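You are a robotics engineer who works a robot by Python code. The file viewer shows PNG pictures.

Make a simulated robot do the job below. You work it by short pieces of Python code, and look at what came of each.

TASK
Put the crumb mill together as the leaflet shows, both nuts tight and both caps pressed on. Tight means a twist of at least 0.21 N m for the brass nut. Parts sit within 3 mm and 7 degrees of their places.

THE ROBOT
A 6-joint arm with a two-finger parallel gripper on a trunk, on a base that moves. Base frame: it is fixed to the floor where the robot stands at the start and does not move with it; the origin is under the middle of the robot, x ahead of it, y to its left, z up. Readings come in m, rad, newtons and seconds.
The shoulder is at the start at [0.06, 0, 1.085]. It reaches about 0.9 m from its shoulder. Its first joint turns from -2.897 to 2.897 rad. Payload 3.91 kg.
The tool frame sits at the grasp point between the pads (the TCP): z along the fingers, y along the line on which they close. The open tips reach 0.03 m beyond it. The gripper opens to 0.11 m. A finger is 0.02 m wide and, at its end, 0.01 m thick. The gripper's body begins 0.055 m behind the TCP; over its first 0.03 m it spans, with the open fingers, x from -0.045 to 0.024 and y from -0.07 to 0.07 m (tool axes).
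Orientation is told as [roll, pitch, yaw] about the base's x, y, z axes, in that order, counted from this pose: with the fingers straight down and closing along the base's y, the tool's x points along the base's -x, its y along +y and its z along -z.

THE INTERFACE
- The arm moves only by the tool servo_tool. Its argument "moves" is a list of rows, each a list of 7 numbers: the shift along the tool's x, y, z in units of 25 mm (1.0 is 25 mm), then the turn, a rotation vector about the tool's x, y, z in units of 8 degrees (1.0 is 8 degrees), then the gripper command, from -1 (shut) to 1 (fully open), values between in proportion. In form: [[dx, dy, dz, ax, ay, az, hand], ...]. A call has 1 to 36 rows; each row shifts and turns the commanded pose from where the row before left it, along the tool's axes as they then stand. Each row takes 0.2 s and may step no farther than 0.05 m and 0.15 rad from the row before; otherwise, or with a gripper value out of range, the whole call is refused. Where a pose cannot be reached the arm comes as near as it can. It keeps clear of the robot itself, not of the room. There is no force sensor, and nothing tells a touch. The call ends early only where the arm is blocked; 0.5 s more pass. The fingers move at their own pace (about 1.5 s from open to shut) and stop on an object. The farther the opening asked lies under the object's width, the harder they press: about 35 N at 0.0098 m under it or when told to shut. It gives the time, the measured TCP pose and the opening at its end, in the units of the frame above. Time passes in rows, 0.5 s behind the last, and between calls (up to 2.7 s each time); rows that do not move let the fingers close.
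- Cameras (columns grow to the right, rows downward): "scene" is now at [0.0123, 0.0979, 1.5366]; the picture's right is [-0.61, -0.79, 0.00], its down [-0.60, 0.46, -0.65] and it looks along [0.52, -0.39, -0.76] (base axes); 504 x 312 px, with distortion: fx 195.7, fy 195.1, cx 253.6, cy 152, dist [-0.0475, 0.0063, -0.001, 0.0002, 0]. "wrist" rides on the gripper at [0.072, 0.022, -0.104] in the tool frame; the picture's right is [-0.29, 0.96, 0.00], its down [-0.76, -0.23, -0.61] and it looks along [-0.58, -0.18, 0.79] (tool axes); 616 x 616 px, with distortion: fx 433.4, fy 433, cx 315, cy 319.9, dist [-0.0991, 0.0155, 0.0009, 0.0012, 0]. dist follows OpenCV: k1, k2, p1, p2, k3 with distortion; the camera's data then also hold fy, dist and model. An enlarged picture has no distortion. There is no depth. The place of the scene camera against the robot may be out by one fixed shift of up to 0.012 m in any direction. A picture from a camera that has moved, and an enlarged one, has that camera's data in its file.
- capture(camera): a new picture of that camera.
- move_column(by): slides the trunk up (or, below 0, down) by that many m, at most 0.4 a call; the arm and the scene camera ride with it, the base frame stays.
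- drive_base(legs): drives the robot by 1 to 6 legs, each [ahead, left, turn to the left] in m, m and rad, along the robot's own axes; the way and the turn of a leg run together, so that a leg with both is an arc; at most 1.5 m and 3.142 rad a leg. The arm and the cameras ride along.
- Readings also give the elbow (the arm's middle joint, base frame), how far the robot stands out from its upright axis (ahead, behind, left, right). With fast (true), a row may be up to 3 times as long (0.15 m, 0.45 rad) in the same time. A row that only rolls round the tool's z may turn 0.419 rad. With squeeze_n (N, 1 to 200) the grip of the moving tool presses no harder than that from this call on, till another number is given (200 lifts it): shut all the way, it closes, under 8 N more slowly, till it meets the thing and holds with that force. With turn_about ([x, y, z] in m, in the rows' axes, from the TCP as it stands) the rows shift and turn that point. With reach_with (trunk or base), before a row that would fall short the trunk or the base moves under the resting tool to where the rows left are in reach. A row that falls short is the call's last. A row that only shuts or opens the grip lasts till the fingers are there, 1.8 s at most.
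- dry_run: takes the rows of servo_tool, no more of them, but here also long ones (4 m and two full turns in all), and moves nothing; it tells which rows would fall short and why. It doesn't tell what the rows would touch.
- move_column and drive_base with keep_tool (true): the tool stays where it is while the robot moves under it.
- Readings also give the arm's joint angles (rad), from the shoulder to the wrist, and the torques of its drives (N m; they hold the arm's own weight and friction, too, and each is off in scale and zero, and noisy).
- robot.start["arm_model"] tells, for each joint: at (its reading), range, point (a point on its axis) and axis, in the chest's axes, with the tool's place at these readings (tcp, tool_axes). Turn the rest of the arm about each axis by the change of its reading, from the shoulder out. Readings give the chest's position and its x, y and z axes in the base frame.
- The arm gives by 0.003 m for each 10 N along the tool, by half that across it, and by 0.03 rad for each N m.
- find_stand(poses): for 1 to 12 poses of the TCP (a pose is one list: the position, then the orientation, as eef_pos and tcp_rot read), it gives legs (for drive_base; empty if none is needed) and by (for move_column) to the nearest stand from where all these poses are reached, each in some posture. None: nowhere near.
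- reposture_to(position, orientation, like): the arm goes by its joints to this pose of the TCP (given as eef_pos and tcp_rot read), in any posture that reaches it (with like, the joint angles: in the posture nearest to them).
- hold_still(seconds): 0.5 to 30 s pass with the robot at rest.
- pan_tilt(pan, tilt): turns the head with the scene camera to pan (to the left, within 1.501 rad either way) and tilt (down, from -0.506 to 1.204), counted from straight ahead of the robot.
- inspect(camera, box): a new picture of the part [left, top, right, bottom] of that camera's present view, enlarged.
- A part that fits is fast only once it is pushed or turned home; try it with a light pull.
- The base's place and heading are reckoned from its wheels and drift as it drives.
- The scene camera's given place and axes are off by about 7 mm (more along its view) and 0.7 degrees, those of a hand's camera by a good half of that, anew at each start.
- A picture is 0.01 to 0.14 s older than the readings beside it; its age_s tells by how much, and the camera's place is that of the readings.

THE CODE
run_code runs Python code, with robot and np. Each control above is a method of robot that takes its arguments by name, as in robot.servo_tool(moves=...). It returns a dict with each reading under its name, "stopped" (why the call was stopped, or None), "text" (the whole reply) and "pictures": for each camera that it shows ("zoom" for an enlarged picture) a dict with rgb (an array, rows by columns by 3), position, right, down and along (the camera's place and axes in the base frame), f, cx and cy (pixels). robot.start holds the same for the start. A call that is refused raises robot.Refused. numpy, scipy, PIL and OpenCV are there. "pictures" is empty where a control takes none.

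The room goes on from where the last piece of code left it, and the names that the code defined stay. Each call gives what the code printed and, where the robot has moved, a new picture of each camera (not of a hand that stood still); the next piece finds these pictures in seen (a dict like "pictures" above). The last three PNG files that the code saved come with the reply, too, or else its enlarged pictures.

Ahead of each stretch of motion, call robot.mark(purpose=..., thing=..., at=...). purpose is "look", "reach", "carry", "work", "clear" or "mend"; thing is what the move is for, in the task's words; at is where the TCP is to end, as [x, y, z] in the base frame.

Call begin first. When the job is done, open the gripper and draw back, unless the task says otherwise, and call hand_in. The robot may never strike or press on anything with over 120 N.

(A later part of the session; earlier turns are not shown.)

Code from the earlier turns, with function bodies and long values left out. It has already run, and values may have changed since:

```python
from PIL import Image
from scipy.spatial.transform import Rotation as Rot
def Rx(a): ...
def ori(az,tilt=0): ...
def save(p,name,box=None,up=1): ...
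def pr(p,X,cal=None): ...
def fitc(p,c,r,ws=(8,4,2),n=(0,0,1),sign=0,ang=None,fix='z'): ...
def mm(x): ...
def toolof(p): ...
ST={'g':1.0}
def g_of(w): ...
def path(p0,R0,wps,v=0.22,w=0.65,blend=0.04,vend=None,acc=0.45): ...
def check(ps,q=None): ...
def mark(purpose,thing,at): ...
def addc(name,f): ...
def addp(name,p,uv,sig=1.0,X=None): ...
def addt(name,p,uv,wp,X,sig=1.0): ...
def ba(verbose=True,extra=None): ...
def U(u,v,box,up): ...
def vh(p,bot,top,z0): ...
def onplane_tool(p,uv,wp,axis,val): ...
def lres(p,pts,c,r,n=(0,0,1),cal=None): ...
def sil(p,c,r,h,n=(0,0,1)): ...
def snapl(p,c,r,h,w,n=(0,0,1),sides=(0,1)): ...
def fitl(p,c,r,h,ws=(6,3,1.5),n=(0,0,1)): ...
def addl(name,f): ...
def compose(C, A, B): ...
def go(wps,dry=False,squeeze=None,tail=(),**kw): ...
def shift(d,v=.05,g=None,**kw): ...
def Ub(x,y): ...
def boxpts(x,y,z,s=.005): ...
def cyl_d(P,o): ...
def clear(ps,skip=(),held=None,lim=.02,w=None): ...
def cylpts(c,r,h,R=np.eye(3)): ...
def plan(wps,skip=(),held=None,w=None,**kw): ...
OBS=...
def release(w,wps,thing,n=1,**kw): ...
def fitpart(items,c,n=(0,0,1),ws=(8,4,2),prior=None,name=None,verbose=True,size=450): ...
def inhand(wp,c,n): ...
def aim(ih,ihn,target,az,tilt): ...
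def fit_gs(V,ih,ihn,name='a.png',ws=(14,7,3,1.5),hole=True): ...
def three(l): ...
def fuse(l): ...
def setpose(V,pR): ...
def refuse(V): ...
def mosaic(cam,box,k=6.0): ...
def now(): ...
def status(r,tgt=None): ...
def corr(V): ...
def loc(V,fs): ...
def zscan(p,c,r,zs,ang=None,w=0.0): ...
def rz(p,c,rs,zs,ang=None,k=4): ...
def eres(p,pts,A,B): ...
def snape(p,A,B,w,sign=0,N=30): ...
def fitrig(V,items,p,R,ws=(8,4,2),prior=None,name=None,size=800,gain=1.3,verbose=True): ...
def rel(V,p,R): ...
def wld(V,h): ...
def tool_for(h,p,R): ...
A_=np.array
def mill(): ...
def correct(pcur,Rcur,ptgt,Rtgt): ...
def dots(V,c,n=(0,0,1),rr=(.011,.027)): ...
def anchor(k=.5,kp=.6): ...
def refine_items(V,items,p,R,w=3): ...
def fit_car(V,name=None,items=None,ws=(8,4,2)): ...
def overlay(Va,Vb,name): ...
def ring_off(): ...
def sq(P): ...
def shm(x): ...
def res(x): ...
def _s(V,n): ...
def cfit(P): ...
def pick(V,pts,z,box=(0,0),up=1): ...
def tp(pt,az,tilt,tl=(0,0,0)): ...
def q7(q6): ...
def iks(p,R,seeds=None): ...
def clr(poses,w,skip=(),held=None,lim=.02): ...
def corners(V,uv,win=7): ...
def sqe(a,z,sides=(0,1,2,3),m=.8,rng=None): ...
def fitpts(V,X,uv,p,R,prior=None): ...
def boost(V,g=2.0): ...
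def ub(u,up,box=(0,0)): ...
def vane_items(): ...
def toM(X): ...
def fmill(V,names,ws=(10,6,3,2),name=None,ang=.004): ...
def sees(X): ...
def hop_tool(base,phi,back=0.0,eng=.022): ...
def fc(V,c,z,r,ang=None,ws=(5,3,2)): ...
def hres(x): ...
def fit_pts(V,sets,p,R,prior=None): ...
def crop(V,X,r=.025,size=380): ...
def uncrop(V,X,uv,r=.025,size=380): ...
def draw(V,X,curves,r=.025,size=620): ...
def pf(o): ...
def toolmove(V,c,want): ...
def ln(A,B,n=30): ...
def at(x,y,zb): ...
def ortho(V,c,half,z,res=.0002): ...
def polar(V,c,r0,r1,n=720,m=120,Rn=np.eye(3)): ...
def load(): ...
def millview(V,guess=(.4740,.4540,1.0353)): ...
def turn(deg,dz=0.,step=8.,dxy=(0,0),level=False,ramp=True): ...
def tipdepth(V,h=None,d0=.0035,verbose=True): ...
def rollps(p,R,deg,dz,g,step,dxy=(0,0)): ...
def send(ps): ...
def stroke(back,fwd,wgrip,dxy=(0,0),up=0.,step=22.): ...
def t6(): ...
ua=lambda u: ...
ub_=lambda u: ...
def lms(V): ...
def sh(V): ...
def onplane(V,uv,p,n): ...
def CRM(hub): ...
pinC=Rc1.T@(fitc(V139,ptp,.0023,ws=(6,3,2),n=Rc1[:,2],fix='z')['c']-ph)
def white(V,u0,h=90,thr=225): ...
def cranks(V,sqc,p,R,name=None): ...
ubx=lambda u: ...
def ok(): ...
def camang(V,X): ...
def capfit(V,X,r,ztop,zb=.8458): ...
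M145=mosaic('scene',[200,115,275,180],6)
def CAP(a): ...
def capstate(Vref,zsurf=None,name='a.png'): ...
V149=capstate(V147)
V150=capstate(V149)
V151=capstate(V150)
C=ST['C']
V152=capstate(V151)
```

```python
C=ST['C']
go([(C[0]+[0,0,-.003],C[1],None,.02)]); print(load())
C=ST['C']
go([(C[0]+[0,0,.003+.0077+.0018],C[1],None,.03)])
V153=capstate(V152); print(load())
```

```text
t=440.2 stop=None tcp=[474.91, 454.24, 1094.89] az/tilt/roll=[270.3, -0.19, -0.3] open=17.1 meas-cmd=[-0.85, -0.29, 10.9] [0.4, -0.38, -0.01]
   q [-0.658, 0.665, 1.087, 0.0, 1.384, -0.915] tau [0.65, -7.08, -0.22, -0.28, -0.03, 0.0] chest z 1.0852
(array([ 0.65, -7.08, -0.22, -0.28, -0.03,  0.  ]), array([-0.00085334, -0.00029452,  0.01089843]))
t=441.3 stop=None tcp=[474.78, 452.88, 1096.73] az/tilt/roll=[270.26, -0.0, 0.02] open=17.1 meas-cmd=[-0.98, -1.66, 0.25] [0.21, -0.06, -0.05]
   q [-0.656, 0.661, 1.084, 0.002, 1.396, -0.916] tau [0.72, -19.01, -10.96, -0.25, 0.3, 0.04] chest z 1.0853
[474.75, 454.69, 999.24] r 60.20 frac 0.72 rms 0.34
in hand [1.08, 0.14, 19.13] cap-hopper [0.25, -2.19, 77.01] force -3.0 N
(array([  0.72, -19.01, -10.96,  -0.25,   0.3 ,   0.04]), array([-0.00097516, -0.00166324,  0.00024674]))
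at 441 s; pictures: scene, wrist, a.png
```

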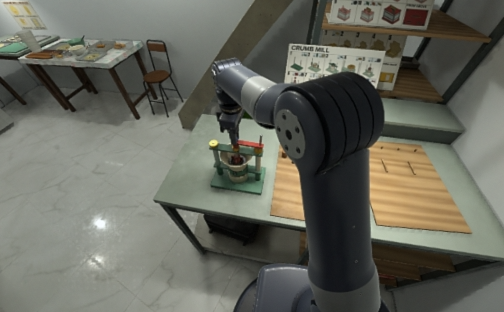

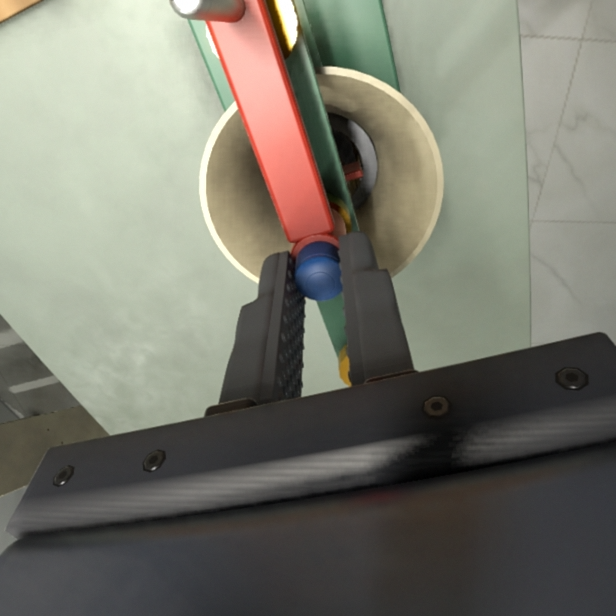

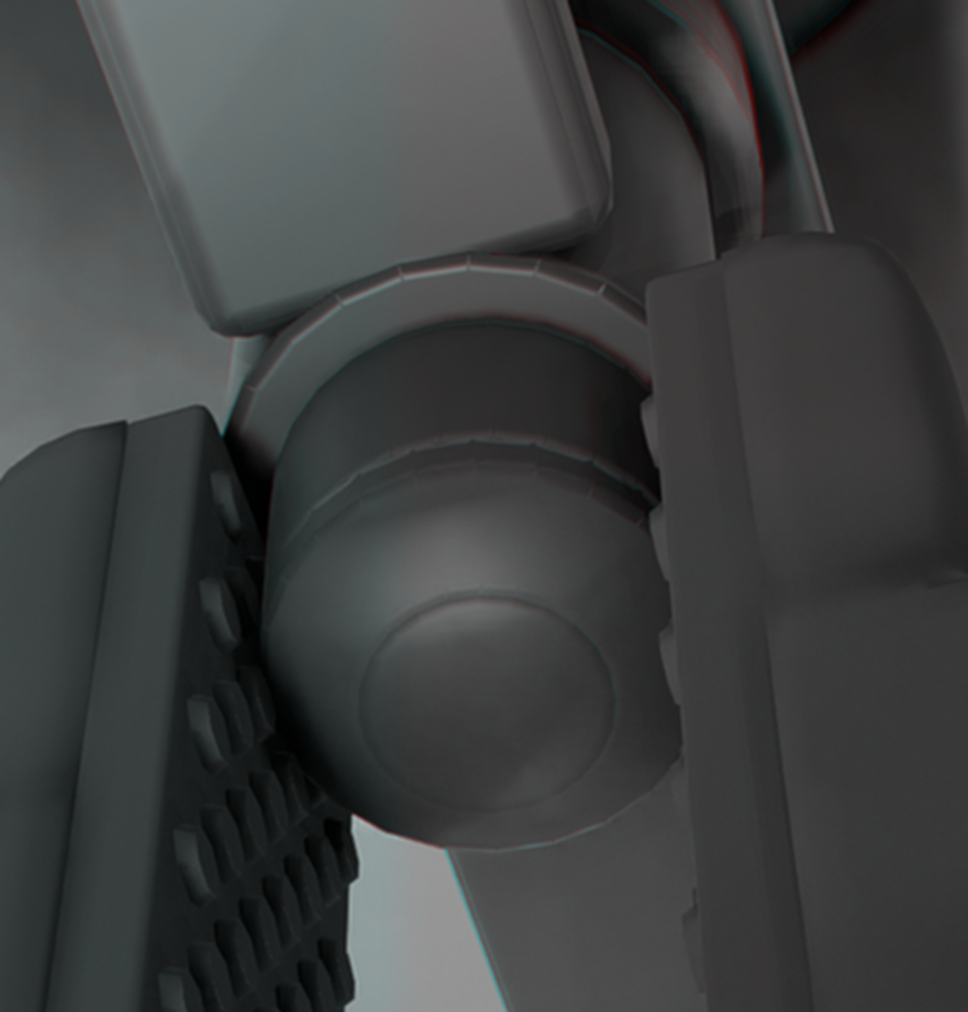

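```python
print({k:(mm(v[0]) if hasattr(v[0],'__len__') else v, v[1:]) for k,v in OBS.items()} if isinstance(OBS,dict) else OBS)
print(pinC)
C=ST['C']; R=ori(270)
wood=A_([.6285,.2783,.8837])
wps=[(C[0]+[0,0,.022],R,None,.1),(A_([.555,.42,1.135]),R,g_of(.046)),(A_([.622,.30,1.02]),R,None),(wood+[0,0,.040],R,None,.15)]
ps=path(C[0],C[1],wps); print(len(ps)); print(check(ps)); print(clear(ps,w=.046))
```

```text
{'table': ((0.6, 0, 2, 0, 0.844), (0, 2, 0, 0.844)), 'step': ((1.9, 0, 1.04, 0, 0.96), (0, 1.04, 0, 0.96)), 'plate': ((0.4747, 0.455, 0.122, 0, 0.857), (0.455, 0.122, 0, 0.857)), 'rodR': ((0.4751, 0.3746, 0.004, 0, 1.045), (0.3746, 0.004, 0, 1.045)), 'rodL': ((0.4742, 0.5351, 0.004, 0, 1.045), (0.5351, 0.004, 0, 1.045)), 'cup': ((0.4747, 0.455, 0.041, 0, 0.903), (0.455, 0.041, 0, 0.903)), 'wood': ((0.6285, 0.2783, 0.013, 0, 0.8842), (0.2783, 0.013, 0, 0.8842)), 'black': ((0.6012, 0.2348, 0.009, 0, 0.8615), (0.2348, 0.009, 0, 0.8615)), 'gsL': ((0.4742, 0.5347, 0.012, 0, 0.915), (0.5347, 0.012, 0, 0.915)), 'gsR': ((0.4756, 0.3749, 0.012, 0, 0.915), (0.3749, 0.012, 0, 0.915)), 'carM': ((0.4748, 0.455, 0.04, 0, 0.94), (0.455, 0.04, 0, 0.94)), 'ringM': ((0.4747, 0.4548, 0.033, 0, 0.955), (0.4548, 0.033, 0, 0.955)), 'block': ((0.721, 0.0265, 0.015, 0, 0.864), (0.0265, 0.015, 0, 0.864)), 'shaft': ((0.4748, 0.455, 0.006, 0, 1.074), (0.455, 0.006, 0, 1.074)), 'coneM': ((0.4748, 0.455, 0.015, 0, 0.962), (0.455, 0.015, 0, 0.962)), 'redM': ((0.4748, 0.4548, 0.023, 0, 0.985), (0.4548, 0.023, 0, 0.985)), 'ssL': ((0.4741, 0.5349, 0.01, 0, 1.0185), (0.5349, 0.01, 0, 1.0185)), 'ssR': ((0.4756, 0.3749, 0.01, 0, 1.0195), (0.3749, 0.01, 0, 1.0195)), 'hopM': ((0.4752, 0.4551, 0.0602, 0.985, 1.0), (0.4551, 0.0602, 0.985, 1.0)), 'rail1': ((0.63, 0.0865, 0.005, 0, 0.854), (0.0865, 0.005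, 0, 0.854)), 'bar0': ((0.4748, np.float64(0.3649), 0.015, 1.018, 1.0268), (np.float64(0.3649), 0.015, 1.018, 1.0268)), 'bar1': ((0.4748, np.float64(0.3799), 0.015, 1.018, 1.0268), (np.float64(0.3799), 0.015, 1.018, 1.0268)), 'bar2': ((0.4748, np.float64(0.39490000000000003), 0.015, 1.018, 1.0268), (np.float64(0.39490000000000003), 0.015, 1.018, 1.0268)), 'bar3': ((0.4748, np.float64(0.40990000000000004), 0.015, 1.018, 1.0268), (np.float64(0.40990000000000004), 0.015, 1.018, 1.0268)), 'bar4': ((0.4748, np.float64(0.42490000000000006), 0.015, 1.018, 1.0268), (np.float64(0.42490000000000006), 0.015, 1.018, 1.0268)), 'bar5': ((0.4748, np.float64(0.4399), 0.015, 1.018, 1.0268), (np.float64(0.4399), 0.015, 1.018, 1.0268)), 'bar6': ((0.4748, np.float64(0.4549), 0.015, 1.018, 1.0268), (np.float64(0.4549), 0.015, 1.018, 1.0268)), 'bar7': ((0.4748, np.float64(0.46990000000000004), 0.015, 1.018, 1.0268), (np.float64(0.46990000000000004), 0.015, 1.018, 1.0268)), 'bar8': ((0.4748, np.float64(0.4849), 0.015, 1.018, 1.0268), (np.float64(0.4849), 0.015, 1.018, 1.0268)), 'bar9': ((0.4748, np.float64(0.4999), 0.015, 1.018, 1.0268), (np.float64(0.4999), 0.015, 1.018, 1.0268)), 'bar10': ((0.4748, np.float64(0.5149), 0.015, 1.018, 1.0268), (np.float64(0.5149), 0.015, 1.018, 1.0268)), 'bar11': ((0.4748, np.float64(0.5299), 0.015, 1.018, 1.0268), (np.float64(0.5299), 0.015, 1.018, 1.0268)), 'bar12': ((0.4748, np.float64(0.5449), 0.015, 1.018, 1.0268), (np.float64(0.5449), 0.015, 1.018, 1.0268)), 'bushM': ((0.4745, 0.4545, 0.013, 1.02, 1.0356), (0.4545, 0.013, 1.02, 1.0356)), 'railB0': ((np.float64(0.505), 0.13, 0.0045, 0, 0.869), (0.13, 0.0045, 0, 0.869)), 'railB1': ((np.float64(0.511), 0.13, 0.0045, 0, 0.869), (0.13, 0.0045, 0, 0.869)), 'railB2': ((np.float64(0.517), 0.13, 0.0045, 0, 0.869),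 (0.13, 0.0045, 0, 0.869)), 'railB3': ((np.float64(0.523), 0.13, 0.0045, 0, 0.869), (0.13, 0.0045, 0, 0.869)), 'railB4': ((np.float64(0.529), 0.13, 0.0045, 0, 0.869), (0.13, 0.0045, 0, 0.869)), 'railB5': ((np.float64(0.535), 0.13, 0.0045, 0, 0.869), (0.13, 0.0045, 0, 0.869)), 'railB6': ((np.float64(0.541), 0.13, 0.0045, 0, 0.869), (0.13, 0.0045, 0, 0.869)), 'railB7': ((np.float64(0.547), 0.13, 0.0045, 0, 0.869), (0.13, 0.0045, 0, 0.869)), 'railC0': ((np.float64(0.582), 0.186, 0.0045, 0, 0.855), (0.186, 0.0045, 0, 0.855)), 'railC1': ((np.float64(0.588), 0.186, 0.0045, 0, 0.855), (0.186, 0.0045, 0, 0.855)), 'railC2': ((np.float64(0.594), 0.186, 0.0045, 0, 0.855), (0.186, 0.0045, 0, 0.855)), 'railC3': ((np.float64(0.6), 0.186, 0.0045, 0, 0.855), (0.186, 0.0045, 0, 0.855)), 'railC4': ((np.float64(0.606), 0.186, 0.0045, 0, 0.855), (0.186, 0.0045, 0, 0.855)), 'railC5': ((np.float64(0.612), 0.186, 0.0045, 0, 0.855), (0.186, 0.0045, 0, 0.855)), 'railC6': ((np.float64(0.618), 0.186, 0.0045, 0, 0.855), (0.186, 0.0045, 0, 0.855)), 'railC7': ((np.float64(0.624), 0.186, 0.0045, 0, 0.855), (0.186, 0.0045, 0, 0.855)), 'nutR': ((0.4756, 0.3749, 0.015, 1.02, 1.0445), (0.3749, 0.015, 1.02, 1.0445)), 'nutL': ((0.4736, 0.5341, 0.015, 1.02, 1.0445), (0.5341, 0.015, 1.02, 1.0445)), 'hubM': ((0.4749, 0.4538, 0.011, 1.03, 1.0645), (0.4538, 0.011, 1.03, 1.0645)), 'pinM': ((0.4753, 0.3688, 0.004, 1.06, 1.112), (0.3688, 0.004, 1.06, 1.112)), 'armM0': ((0.475, np.float64(0.43879999999999997), 0.009, 1.055, 1.0645), (np.float64(0.43879999999999997), 0.009, 1.055, 1.0645)), 'armM1': ((0.475, np.float64(0.42679999999999996), 0.009, 1.055, 1.0645), (np.float64(0.42679999999999996), 0.009, 1.055, 1.0645)), 'armM2': ((0.475, np.float64(0.4148), 0.009, 1.055, 1.0645), (np.float64(0.4148), 0.009, 1.055, 1.0645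)), 'armM3': ((0.475, np.float64(0.4028), 0.009, 1.055, 1.0645), (np.float64(0.4028), 0.009, 1.055, 1.0645)), 'armM4': ((0.475, np.float64(0.3908), 0.009, 1.055, 1.0645), (np.float64(0.3908), 0.009, 1.055, 1.0645)), 'armM5': ((0.475, np.float64(0.37879999999999997), 0.009, 1.055, 1.0645), (np.float64(0.37879999999999997), 0.009, 1.055, 1.0645)), 'armM6': ((0.475, np.float64(0.36679999999999996), 0.009, 1.055, 1.0645), (np.float64(0.36679999999999996), 0.009, 1.055, 1.0645))}
[ 0.08496699 -0.00009689  0.04722719]
13
[[-0.65773137  0.6611468   1.05807426 -0.00042358  1.42299694 -0.9129118   0.0000001   0.02699694]
 [-0.64485661  0.66197156  1.01591893  0.0007471   1.46252578 -0.92290208  0.00000545  0.04215533]
 [-0.59484262  0.70624158  0.92517097  0.00083778  1.50899455 -0.97281019  0.          0.09074795]
 [-0.53536725  0.7635289   0.82334622  0.00090977  1.5535794  -1.03224946  0.00000005  0.10182475]
 [-0.47980132  0.79583379  0.81277607  0.00097634  1.53189275 -1.08783768  0.00004355  0.05558822]
 [-0.42520383  0.81519135  0.85779289  0.00104326  1.46756937 -1.14250469  0.00000008  0.06432338]
 [-0.37109024  0.8439663   0.88733184  0.00111089  1.40930914 -1.19668939  0.00000897  0.05826023]
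 [-0.31960961  0.88126152  0.90324574  0.00117654  1.35615391 -1.24824201  0.00004063  0.05315522]
 [-0.29058309  0.91422649  0.92029763  0.00122073  1.30616877 -1.27733721  0.00000675  0.04998515]
 [-0.27444093  0.94592434  0.94142735  0.00125658  1.25335918 -1.29355231  0.00000254  0.05280959]
 [-0.26354975  0.98106314  0.96279587  0.00129351  1.19686413 -1.30452377  0.00000431  0.05649505]
 [-0.25407705  1.01501173  0.9756794   0.00132891  1.1500428  -1.31406677  0.00000404  0.04682134]
 [-0.25032923  1.02923561  0.97929048  0.00134366  1.13221213 -1.3178424   0.00000001  0.01783066]]
clearance mm: {'wood/finger': (13.8, 0.96), 'hubM/finger': (16.2, 0.0), 'shaft/finger': (16.2, 0.0), 'armM0/finger': (18.2, 0.0)}
None
at 441 s; pictures: none, as the robot has not moved
```

```python
C=ST['C']; R=ori(270)
mark('clear','blue cap',C[0]+[0,0,.022])
pd=C[0]+[0,0,-.0012]; g1=g_of(.030)
ps=[(pd,C[1],ST['g']),(pd,C[1],g1)]
ST['g']=g1
ps2=path(pd,C[1],wps)
# first part: let go and rise
send(ps+ps2[:2])
mark('reach','wooden grip',wood+[0,0,-.008])
send(ps2[2:])
V154=mosaic('wrist',[170,40,450,400],4); save(V154['rgb'],'a.png')
```

```text
t=442.8 stop=None tcp=[481.47, 450.26, 1120.44] az/tilt/roll=[270.31, -0.32, 0.2] open=31.3 meas-cmd=[-0.31, -1.66, 1.37] [0.33, 0.2, 0.3]
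   q [-0.642, 0.656, 1.023, 0.007, 1.461, -0.932] tau [1.05, -17.61, -9.44, -0.08, -0.12, 0.02] chest z 1.0854
t=445.4 stop=None tcp=[628.87, 276.99, 923.97] az/tilt/roll=[270.33, -0.3, 0.32] open=46.4 meas-cmd=[0.37, -1.31, 0.27] [0.29, 0.32, 0.33]
   q [-0.248, 1.03, 0.974, 0.007, 1.141, -1.328] tau [1.58, -21.76, -8.27, -0.13, -0.09, -0.04] chest z 1.0851
at 445 s; pictures: scene, wrist, a.png
```

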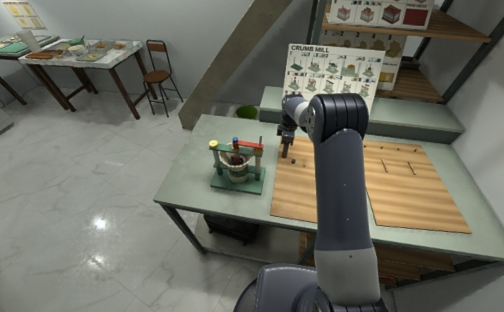

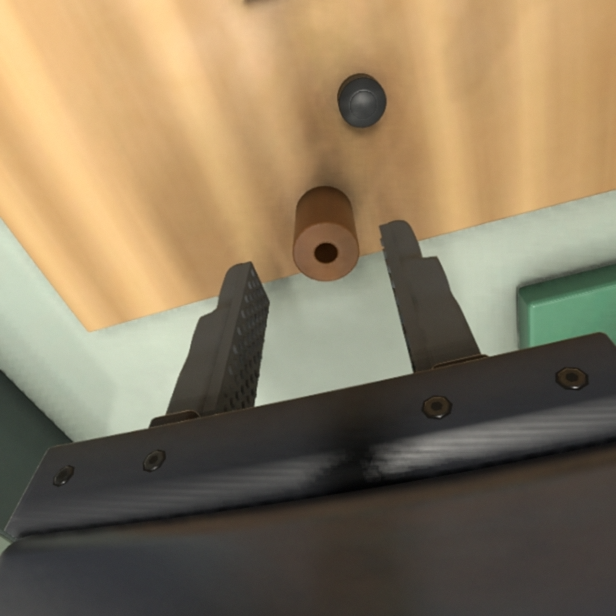

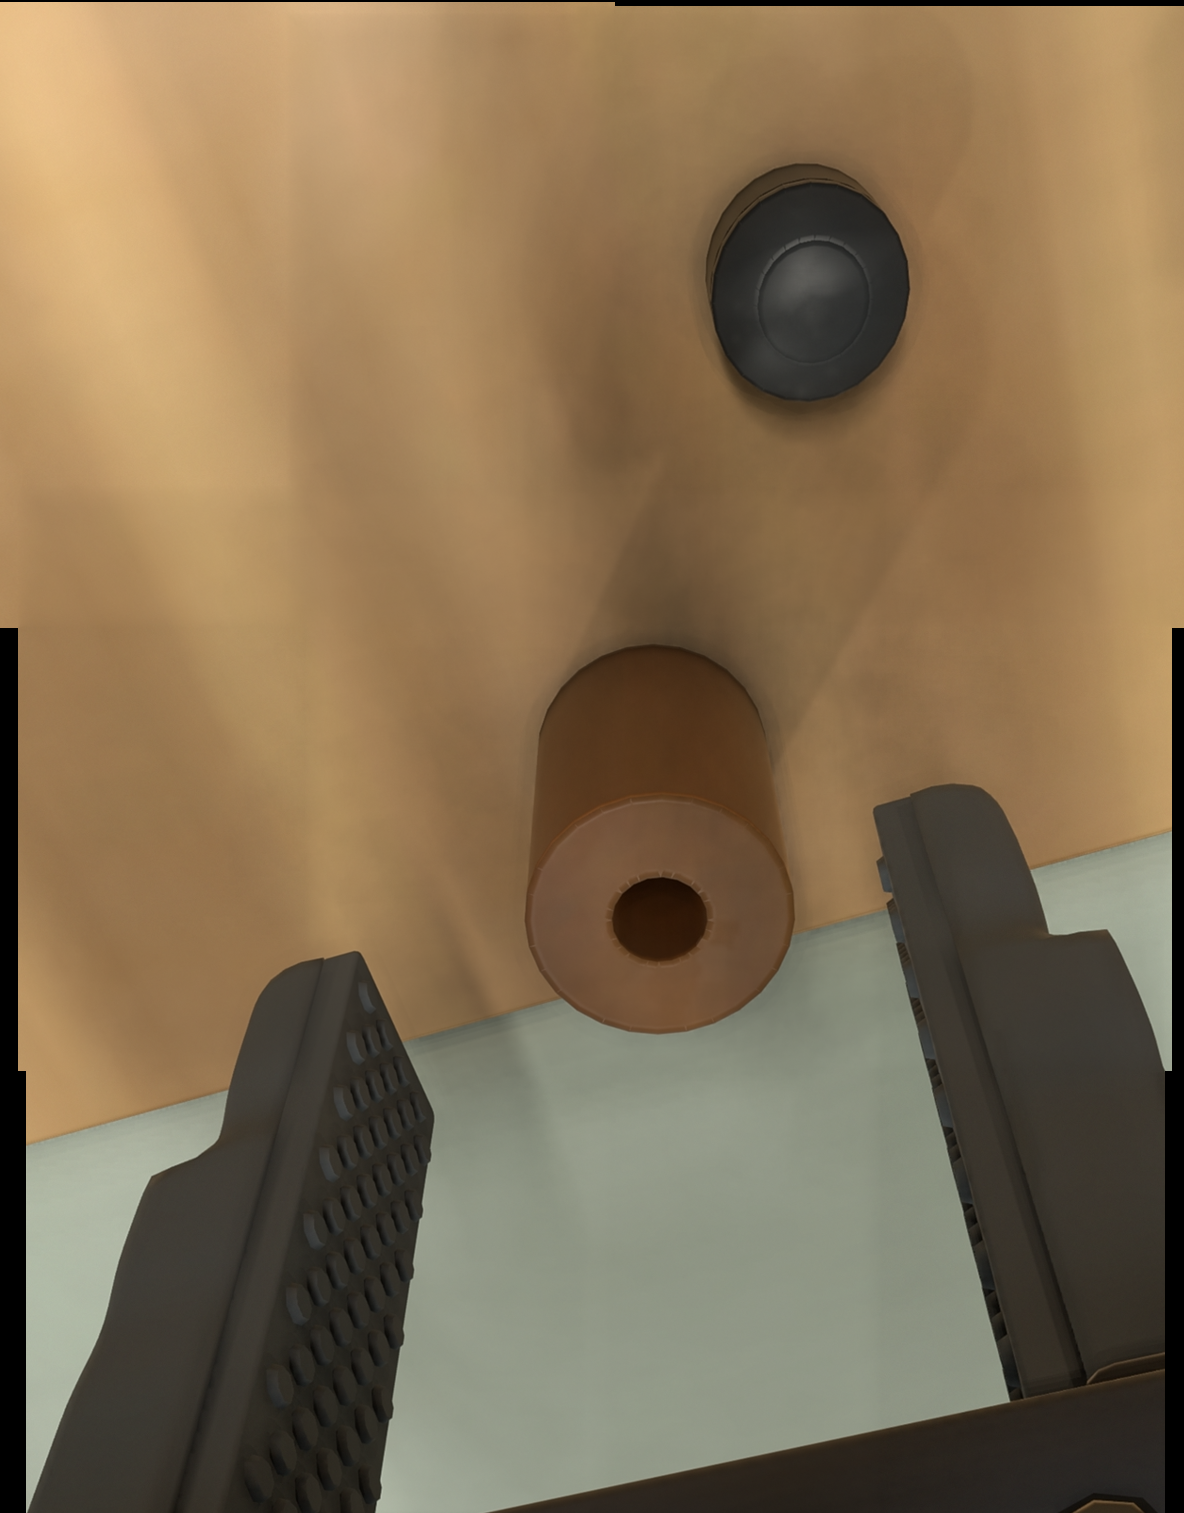

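```python
wt,wb=capfit(V154,wood,.013,.8837)
bt,bb=capfit(V154,A_([.6012,.2348,.8577]),.009,.8577)
print(mm(toolmove(V154,wt,[0,-.0002,.006])))
M154=mosaic('scene',[200,120,280,195],6); save(M154['rgb'],'m.png')
L=mosaic('scene',[283,40,383,100],6); save(L['rgb'],'l.png')
```

```text
bottom [626.85, 278.01, 845.8] r 12.95 f 1.00 top [626.84, 278.02, 883.55] r 12.93 f 1.00 h 37.75
bottom [599.59, 234.64, 845.8] r 8.99 f 1.00 top [599.58, 234.64, 857.35] r 8.93 f 1.00 h 11.55
[-2.2, 0.99, -34.41]
at 445 s; pictures: m.png, l.png
```

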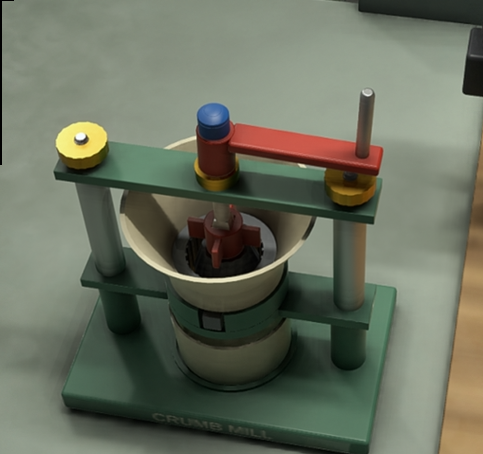

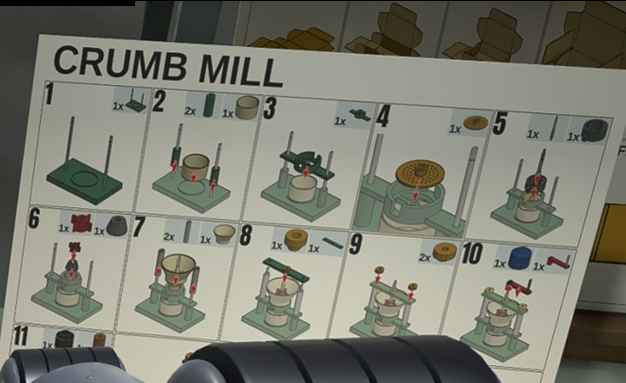

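```python
C=ST['C']; d=toolmove(V154,wt,[0,-.0002,.006])
# take out the standing lean of the tool as well
p,Rn=now(); Rc=Rot.from_rotvec(.7*Rot.from_matrix(ori(270)@Rn.T).as_rotvec()).as_matrix()@C[1]
tgt=C[0]+d+[0,-.0003,0]
go([(C[0]+[d[0],d[1],-.014],Rc,None,.1),(tgt,Rc,None,.08)],tail=[g_of(.018)])
V155=mosaic('wrist',[170,100,450,400],4); save(V155['rgb'],'a.png')
```

```text
t=447.0 stop=None tcp=[626.84, 279.44, 890.2] az/tilt/roll=[269.88, 0.21, -0.28] open=25.0 meas-cmd=[0.54, 0.45, 0.91] [-0.01, -0.05, 0.11]
   q [-0.257, 1.075, 0.998, -0.005, 1.063, -1.306] tau [0.76, -21.72, -8.44, -0.01, 0.02, 0.03] chest z 1.085
at 447 s; pictures: scene, wrist, a.png
```

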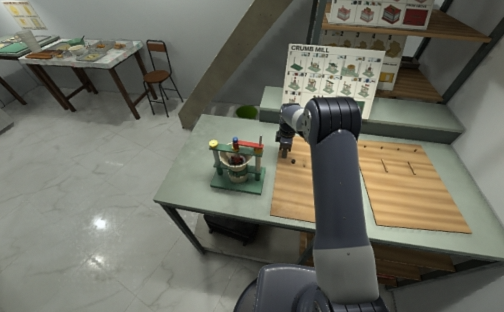

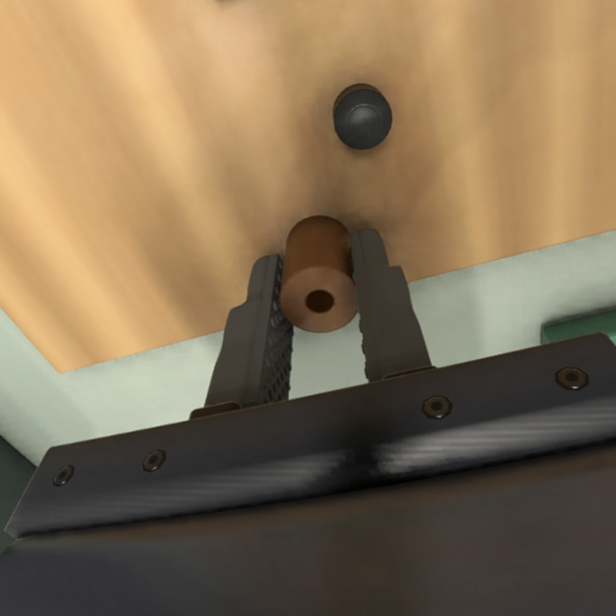

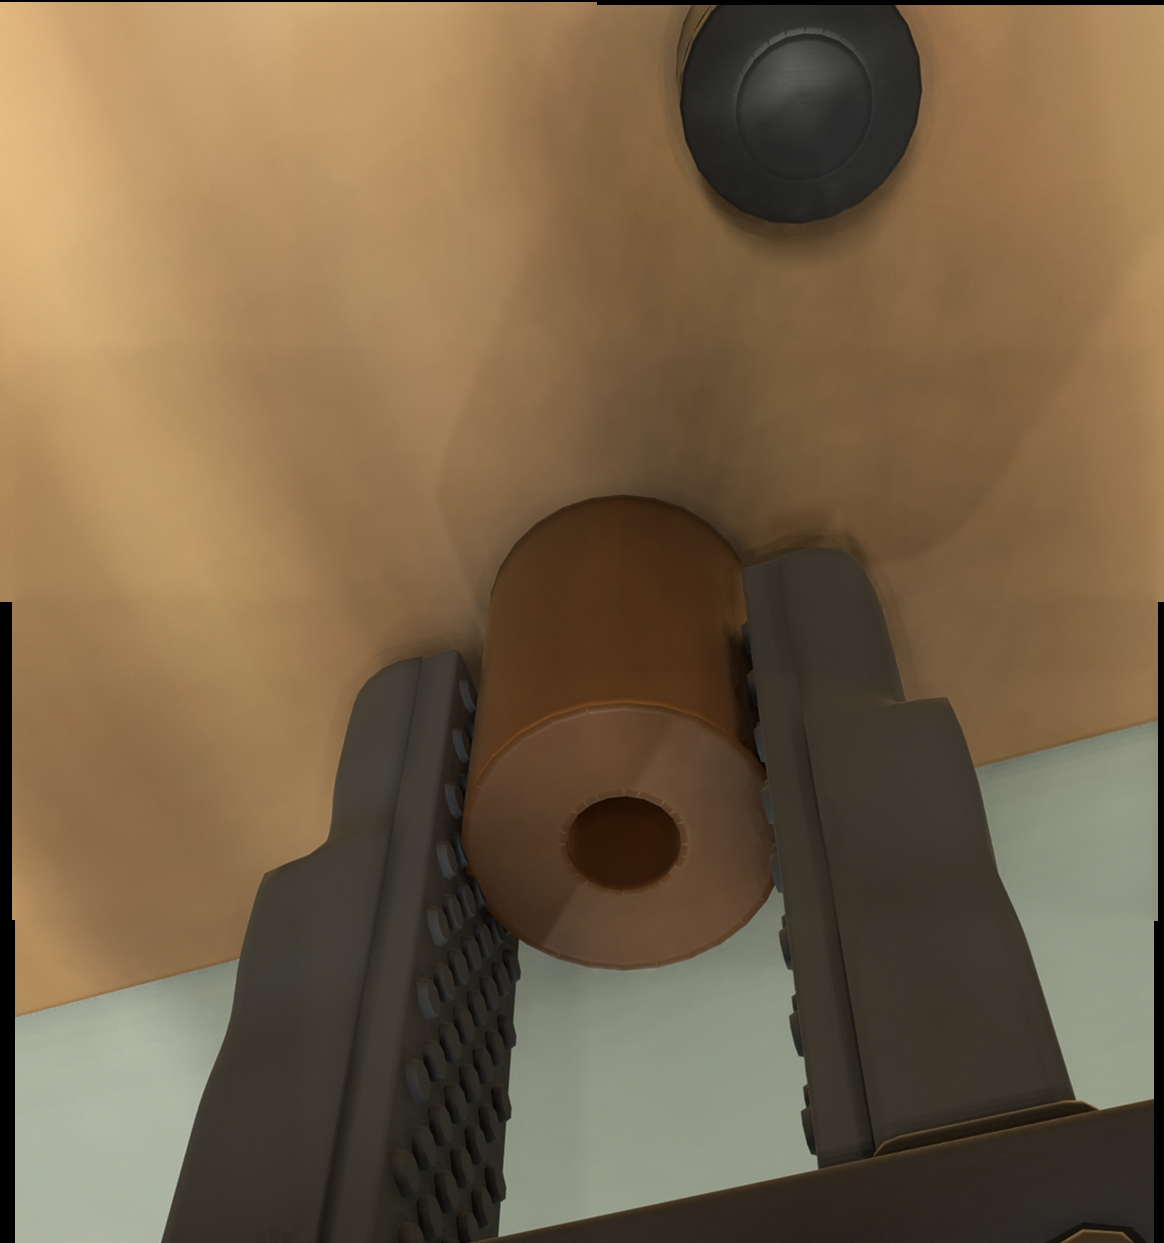

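```python
wt2,wb2=capfit(V155,wt,.013,.8836)
def WOOD(a): return [('c',A_([0,0,0.]),.01293,0,np.linspace(a+140,a+220,30)),('c',A_([0,0,0.]),.00445,0,np.linspace(a-180,a+180,40)),('c',A_([0,0,-.03775]),.01295,0,np.linspace(a-60,a+60,40))]
H=rel(V155,wt2,np.eye(3)); print(mm(H[0]))
p,Rr=fitrig(V155,WOOD(camang(V155,wt2)),wt2,np.eye(3),ws=(10,6,4,2),prior=[.002]*3+[.005]*3,verbose=True)[:2]
print(mm(rel(V155,p,Rr)[0]),Rr[:,2])
# crank pin in the scene picture, against the picture before the cap
overlay(M145,M154,'o.png')
print(M145['rgb'].shape,M154['rgb'].shape)
```

```text
bottom [627.38, 278.45, 845.8] r 12.99 f 0.92 top [627.25, 278.47, 883.8] r 13.06 f 0.90 h 38.00
[0.94, -0.37, 6.4]
rig [627.02, 277.96, 884.61] yaw -0.00 lean [-0.32 -0.03] [(30, 1.0, -0.1), (40, 0.55, 0.8), (40, 1.0, -0.1)]
[1.46, -0.15, 5.59] [-0.00562352 -0.00053031  0.99998405]
(394, 452, 3) (454, 483, 3)
at 447 s; pictures: o.png
```

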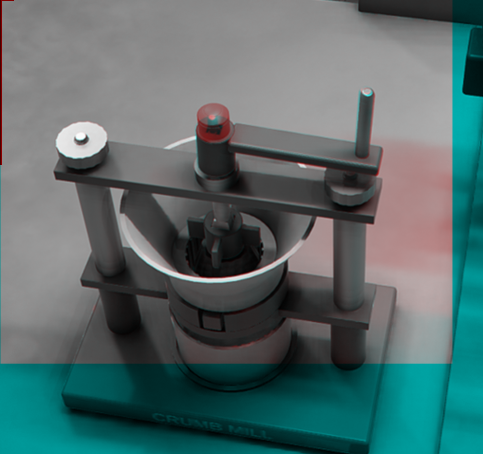

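```python
OBS.pop('wood',None); OBS['capM']=(.4749,.4535,.009,1.06,1.0795)
H=(A_([.0010,-.0003,.0063]),H[1])
C=anchor(kp=.5); R=ori(270)
pin0=A_([.4753,.3688,1.111])
top=pin0+[0,0,.012+.038]
end=top-R@H[0]
wps=[(C[0]+[0,0,.035],R,None),(A_([.585,.305,1.08]),R,None),(A_([.525,.345,1.172]),R,None),(end,R,None,.15)]
ps=path(C[0],C[1],wps); print(len(ps),mm(end)); print(check(ps)[:,6].max())
P=A_([q[0] for q in ps]); print(np.round(P*1000))
mark('carry','wooden grip',end+[0,0,-.058])
send(ps)
V156=mosaic('wrist',[170,60,450,360],4); save(V156['rgb'],'a.png')
M156=mosaic('scene',[225,105,285,165],6); save(M156['rgb'],'m.png',None,2) if False else Image.fromarray(M156['rgb']).resize((M156['rgb'].shape[1]*3,M156['rgb'].shape[0]*3),Image.LANCZOS).save('m.png')
```

```text
11 [475.0, 369.8, 1167.3]
1.6638217518684067e-05
[[ 627.  279.  901.]
 [ 625.  280.  929.]
 [ 614.  287.  970.]
 [ 603.  294. 1012.]
 [ 592.  301. 1054.]
 [ 576.  311. 1093.]
 [ 554.  326. 1128.]
 [ 531.  341. 1160.]
 [ 509.  353. 1170.]
 [ 485.  365. 1168.]
 [ 475.  370. 1167.]]
t=449.6 stop=None tcp=[472.62, 368.64, 1167.61] az/tilt/roll=[269.83, -0.22, -0.16] open=25.0 meas-cmd=[-2.38, -1.16, 0.31] [0.22, -0.16, -0.17]
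   q [-0.518, 0.485, 1.138, 0.003, 1.513, -1.047] tau [1.45, -14.88, -9.89, 0.06, -0.02, 0.0] chest z 1.0841
at 450 s; pictures: scene, wrist, a.png, m.png
```

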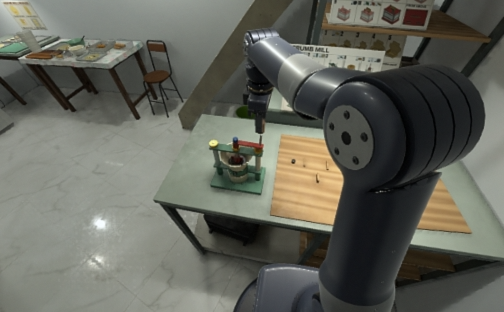

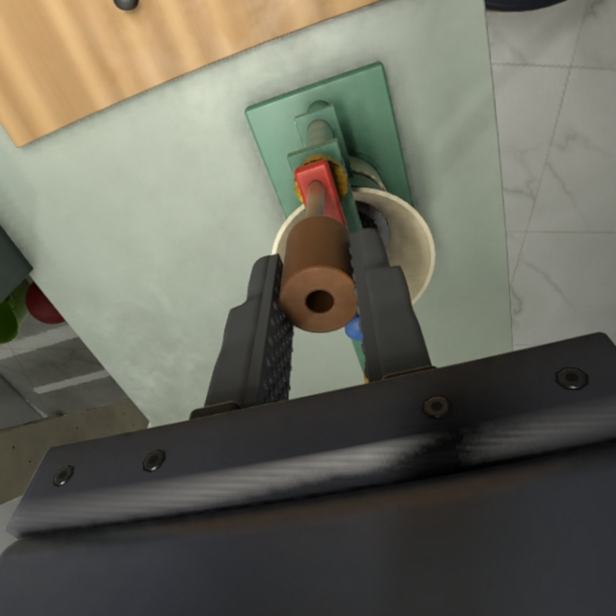

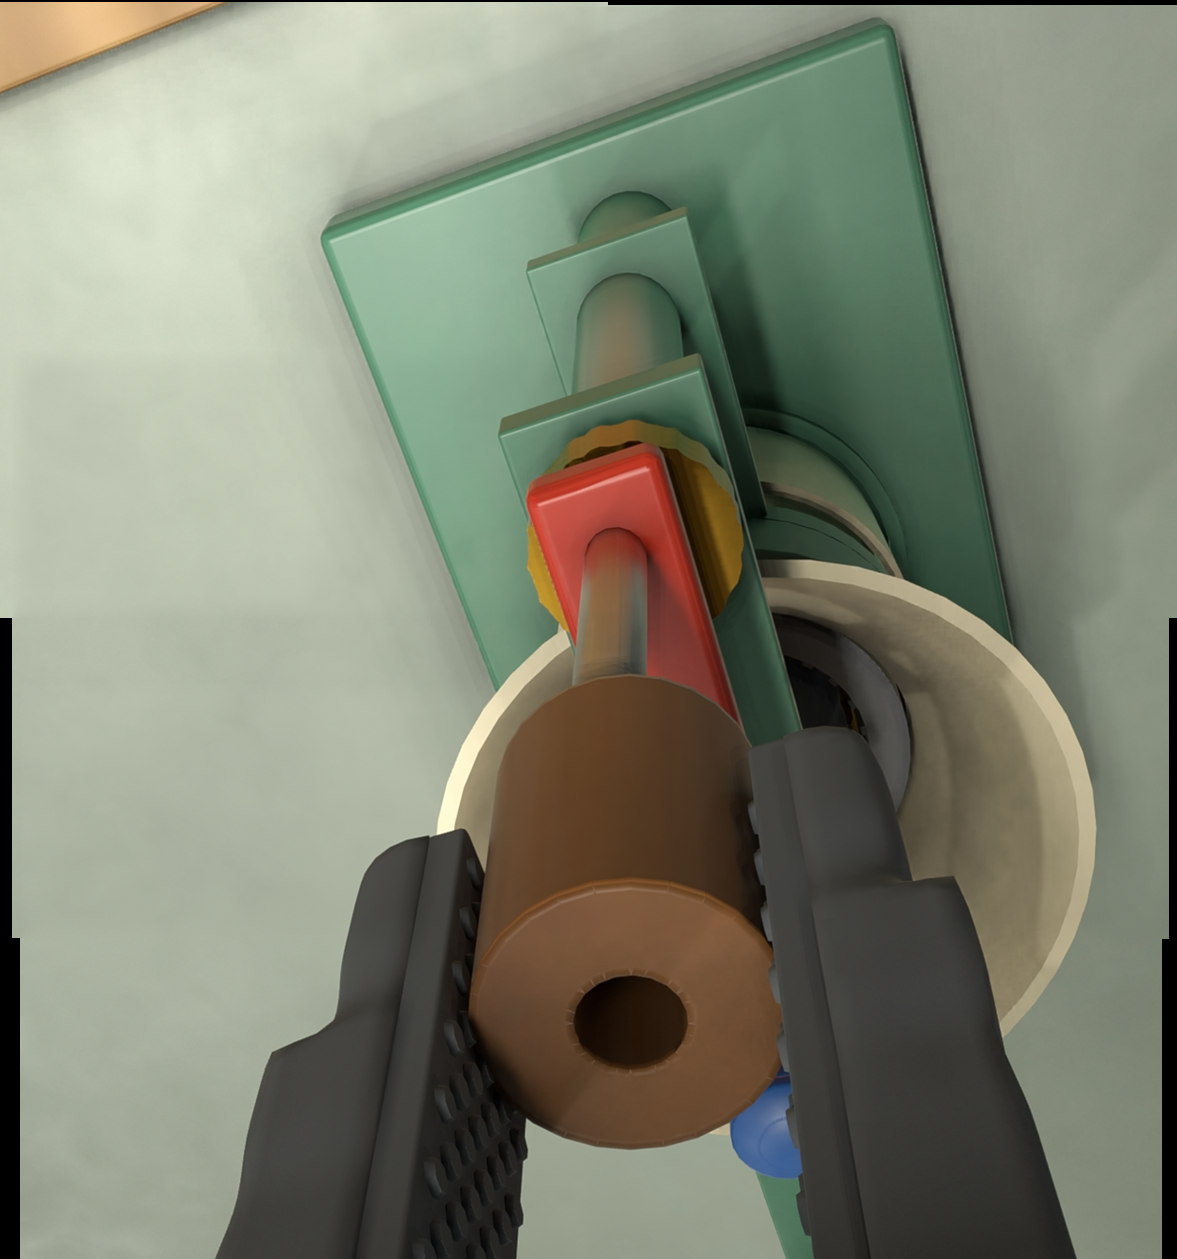

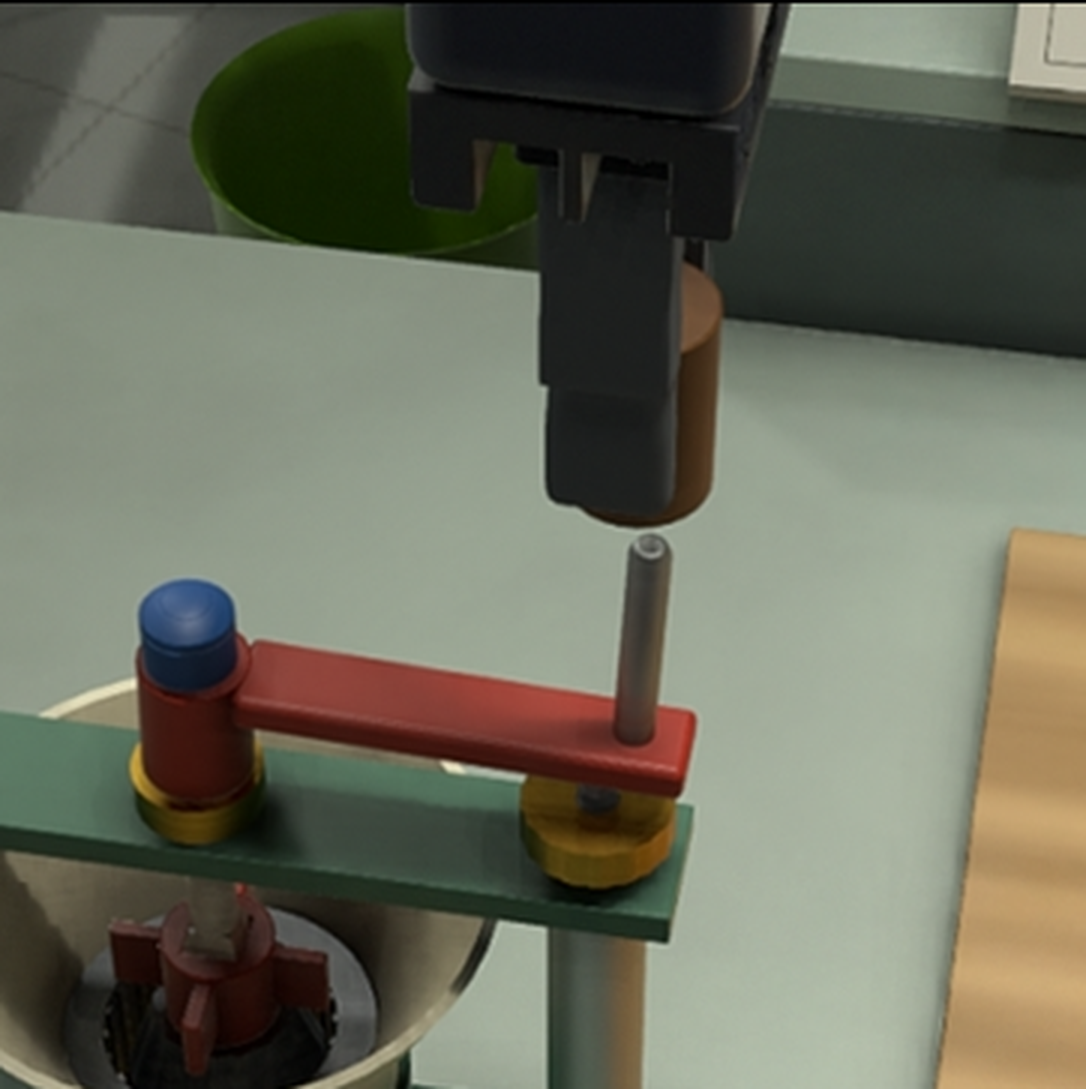

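```python
from scipy.ndimage import map_coordinates, gaussian_filter
from scipy.optimize import least_squares
def edge_at(V,P,n,w=8,sig=.8):
    "strongest colour step along the picture direction n about the image of P"
    u=pr(V,P)[0]; s=np.arange(-w,w+.01,.1); X=u[None]+s[:,None]*n[None]
    im=V['rgb'].astype(float); pf_=np.stack([map_coordinates(im[...,k],[X[:,1],X[:,0]],order=1) for k in range(3)],1)
    pf_=gaussian_filter(pf_,(sig*10,0)); g=np.linalg.norm(np.gradient(pf_,axis=0),axis=1); k=np.argmax(g); return s[k],g[k]*10
def side_off(V,P0,ax,r,ts,w=8,sides=(-1,1)):
    "offset (m) across the view of a cylinder's axis from the guess, at the stations ts"
    out=[]
    for t in ts:
        P=P0+ax*t; v=P-V['position']; s=np.cross(ax,v); s/=np.linalg.norm(s)
        n=pr(V,P+s*.001)[0]-pr(V,P)[0]; k=np.linalg.norm(n); n/=k
        e=[edge_at(V,P+sg*r*s,n,w) for sg in sides]
        out.append([t*1000]+[x[0]/k for x in e]+[x[1] for x in e])
    return s,A_(out)
print(V156.keys())
g0=wld(V156,H)[0]
pg,Rg=fitrig(V156,WOOD(camang(V156,g0))[:1]+WOOD(camang(V156,g0))[2:],g0,np.eye(3),ws=(10,6,4,2),prior=[.002]*3+[.005]*3,verbose=True)[:2]
print('in hand',mm(rel(V156,pg,Rg)[0]))
h,_=pf(fitc(V156,A_([.4752,.455,.9995]),.0602,ws=(16,10,6,3),fix='r'))
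a=camang(V156,pin0)
pb=fitc(V156,A_([.4753,.3688,1.063]),.004,ws=(16,10,6,3,2),ang=np.linspace(a-70,a+70,30),fix='z'); print(mm(pb['c']),pb['r'])
Z=A_([0,0,1.])
s,o=side_off(V156,pb['c'],Z,.004,np.arange(.002,.033,.003),w=8); print(np.round(s,2)); print(np.round(o,2))
```

```text
dict_keys(['rgb', 'f', 'cx', 'cy', 'cam', 'position', 'right', 'down', 'along', 'fused'])
rig [473.08, 368.12, 1160.99] yaw 0.00 lean [-0.09  0.  ] [(30, 1.0, -0.0), (36, 0.86, 0.0)]
in hand [0.54, -0.44, 6.62]
[473.55, 454.71, 998.53] r 60.20 frac 0.51 rms 0.23
[474.09, 366.05, 1063.0] 0.0038811240957694142
[-0.95  0.33  0.  ]
[[ 2.    0.11 -0.12  7.81 17.28]
 [ 5.   -0.07 -0.15 10.26 15.76]
 [ 8.   -0.1  -0.17 21.47 18.51]
 [11.   -0.13 -0.19 29.01 19.22]
 [14.   -0.18 -0.22 29.4  21.61]
 [17.   -0.23 -0.25 29.5  21.64]
 [20.   -0.3  -0.28 28.13 21.5 ]
 [23.   -0.34 -0.32 35.43 19.08]
 [26.   -0.71 -0.36 29.91 17.85]
 [29.   -0.66 -0.4  14.53 16.84]
 [32.   -0.49 -0.46  7.97 19.86]]
at 450 s; pictures: none, as the robot has not moved
```

```python
D=draw(M156,[pin0,A_([.4753,.3688,1.063]),pg+[0,0,-.03775]]) if False else None
# pin in the scene picture
s2,o2=side_off(M156,A_([.4753,.3688,1.063]),Z,.004,np.arange(.006,.044,.004),w=6); print(np.round(s2,2)); print(np.round(o2,2))
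# grip in the scene picture: its free edge and its lower rim
gb=pg+[0,0,-.03775]
s3,o3=side_off(M156,gb,Z,.01295,np.arange(.004,.032,.004),w=6); print(np.round(s3,2)); print(np.round(o3,2))
a2=camang(M156,gb); ob=fitc(M156,gb,.01295,ws=(6,4,3,2),ang=np.linspace(a2-50,a2+85,40),fix='r'); print(mm(ob['c']),ob['frac'],mm(gb))
im=Image.fromarray(M156['rgb']).resize((M156['rgb'].shape[1]*5,M156['rgb'].shape[0]*5),Image.LANCZOS)
from PIL import ImageDraw
d_=ImageDraw.Draw(im)
for c_,r_ in [(gb,.01295),(pg,.01295),(pin0,.0023),(A_([.4753,.3688,1.063]),.004)]:
    for t in np.linspace(0,2*np.pi,40):
        u=(pr(M156,c_+r_*A_([np.cos(t),np.sin(t),0]))[0]+.5)*5; d_.ellipse([u[0]-1.5,u[1]-1.5,u[0]+1.5,u[1]+1.5],fill=(0,255,255))
im.crop((800,350,1400,1400)).save('m.png')
```

```text
[-0.15  0.99  0.  ]
[[ 6.   -1.49 -1.76 59.27 53.04]
 [10.   -1.75 -1.86 56.65 67.25]
 [14.   -1.96 -2.07 55.3  67.36]
 [18.   -2.06 -2.28 55.68 66.3 ]
 [22.   -2.27 -2.49 59.82 63.36]
 [26.   -2.48 -2.58 55.89 57.8 ]
 [30.   -2.57 -2.68 50.77 50.2 ]
 [34.   -2.61 -2.72 45.6  34.53]
 [38.   -2.65 -2.76 29.24 16.11]
 [42.   -1.   -2.74 37.37  7.31]]
[-0.15  0.99  0.  ]
[[ 4.   -0.31  2.41 61.91 87.  ]
 [ 8.   -0.31  2.4  62.26 85.4 ]
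 [12.   -0.36  2.43 61.59 84.01]
 [16.   -0.35  2.32 61.57 80.07]
 [20.   -0.4   2.11 57.62 81.19]
 [24.   -0.45  2.1  47.85  2.08]
 [28.   -0.35  2.63 41.44  1.73]]
[483.34, 369.24, 1116.34] 1.0 [473.08, 368.12, 1123.24]
at 450 s; pictures: m.png
```

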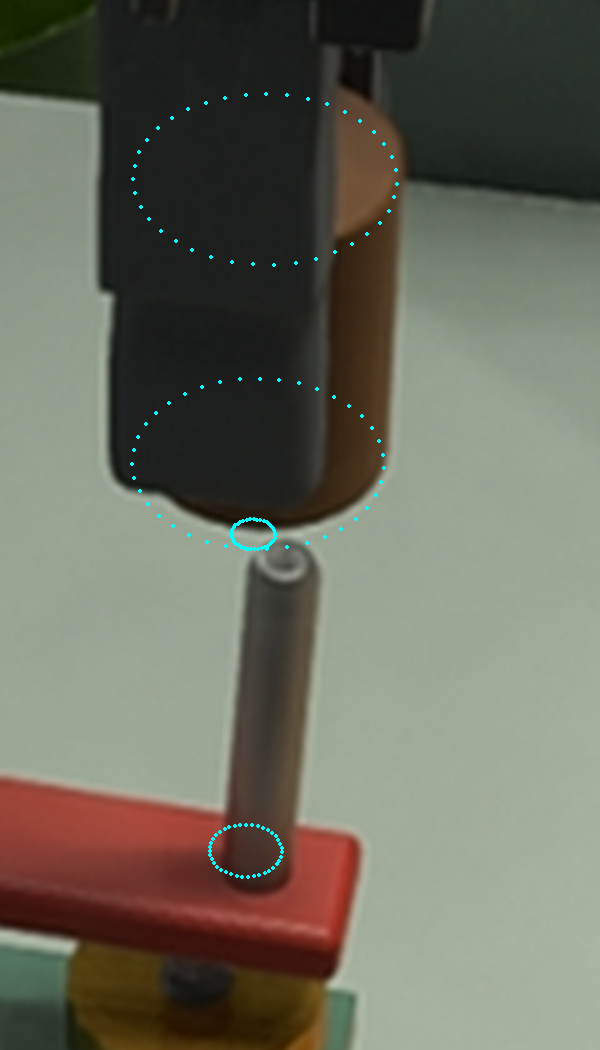

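```python
H=rel(V156,pg,Rg)
C=ST['C']; p,Rn=toolof(V156)
axp=A_([.002,-.030,1.]); axp/=np.linalg.norm(axp)
axg=Rg[:,2]; rv=np.cross(axg,axp); dR=Rot.from_rotvec(rv).as_matrix(); print(np.degrees(rv))
gb=pg-Rg[:,2]*.03775
want=gb+A_([.00177,-.00195,0])+[0,0,-.014]
pn=want+dR@(p-gb)
d=pn-p; print(mm(d))
go([(C[0]+d+[-.0005,0,0],dR@C[1],None,.05)])
def woodstate():
    V=mosaic('wrist',[170,60,450,360],4); M=mosaic('scene',[235,110,285,160],6)
    g0,R0=wld(V,H); W_=WOOD(camang(V,g0))
    pg,Rg=fitrig(V,W_[:1]+W_[2:],g0,R0,ws=(10,6,4,2),prior=[.002]*3+[.005]*3,verbose=False)[:2]
    print('in hand',mm(rel(V,pg,Rg)[0]),'top',mm(pg),'axis',np.round(Rg[:,2],3),load())
    a=Image.fromarray(V['rgb']).crop((380,380,900,1200)); b=Image.fromarray(M['rgb']).resize((820,820),Image.LANCZOS)
    im=Image.new('RGB',(1340,820)); im.paste(a,(0,0)); im.paste(b,(520,0)); im.save('a.png'); return V,M,pg,Rg
V157,M157,pg,Rg=woodstate()
```

```text
[1.71828549 0.20185706 0.00261914]
[1.93, -3.28, -14.0]
t=450.3 stop=None tcp=[475.07, 365.36, 1153.27] az/tilt/roll=[270.27, -1.8, 0.38] open=25.0 meas-cmd=[-1.36, -1.16, -0.03] [0.08, 0.18, 0.27]
   q [-0.497, 0.489, 1.176, 0.031, 1.466, -1.079] tau [1.08, -15.32, -9.76, 0.14, -0.08, -0.07] chest z 1.0841
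in hand [0.55, -0.36, 6.6] top [475.38, 365.02, 1146.66] axis [ 0.005 -0.027  1.   ] (array([  1.08, -15.32,  -9.76,   0.14,  -0.08,  -0.07]), array([-0.00135718, -0.001159  , -0.00002866]))
at 450 s; pictures: scene, wrist, a.png
```

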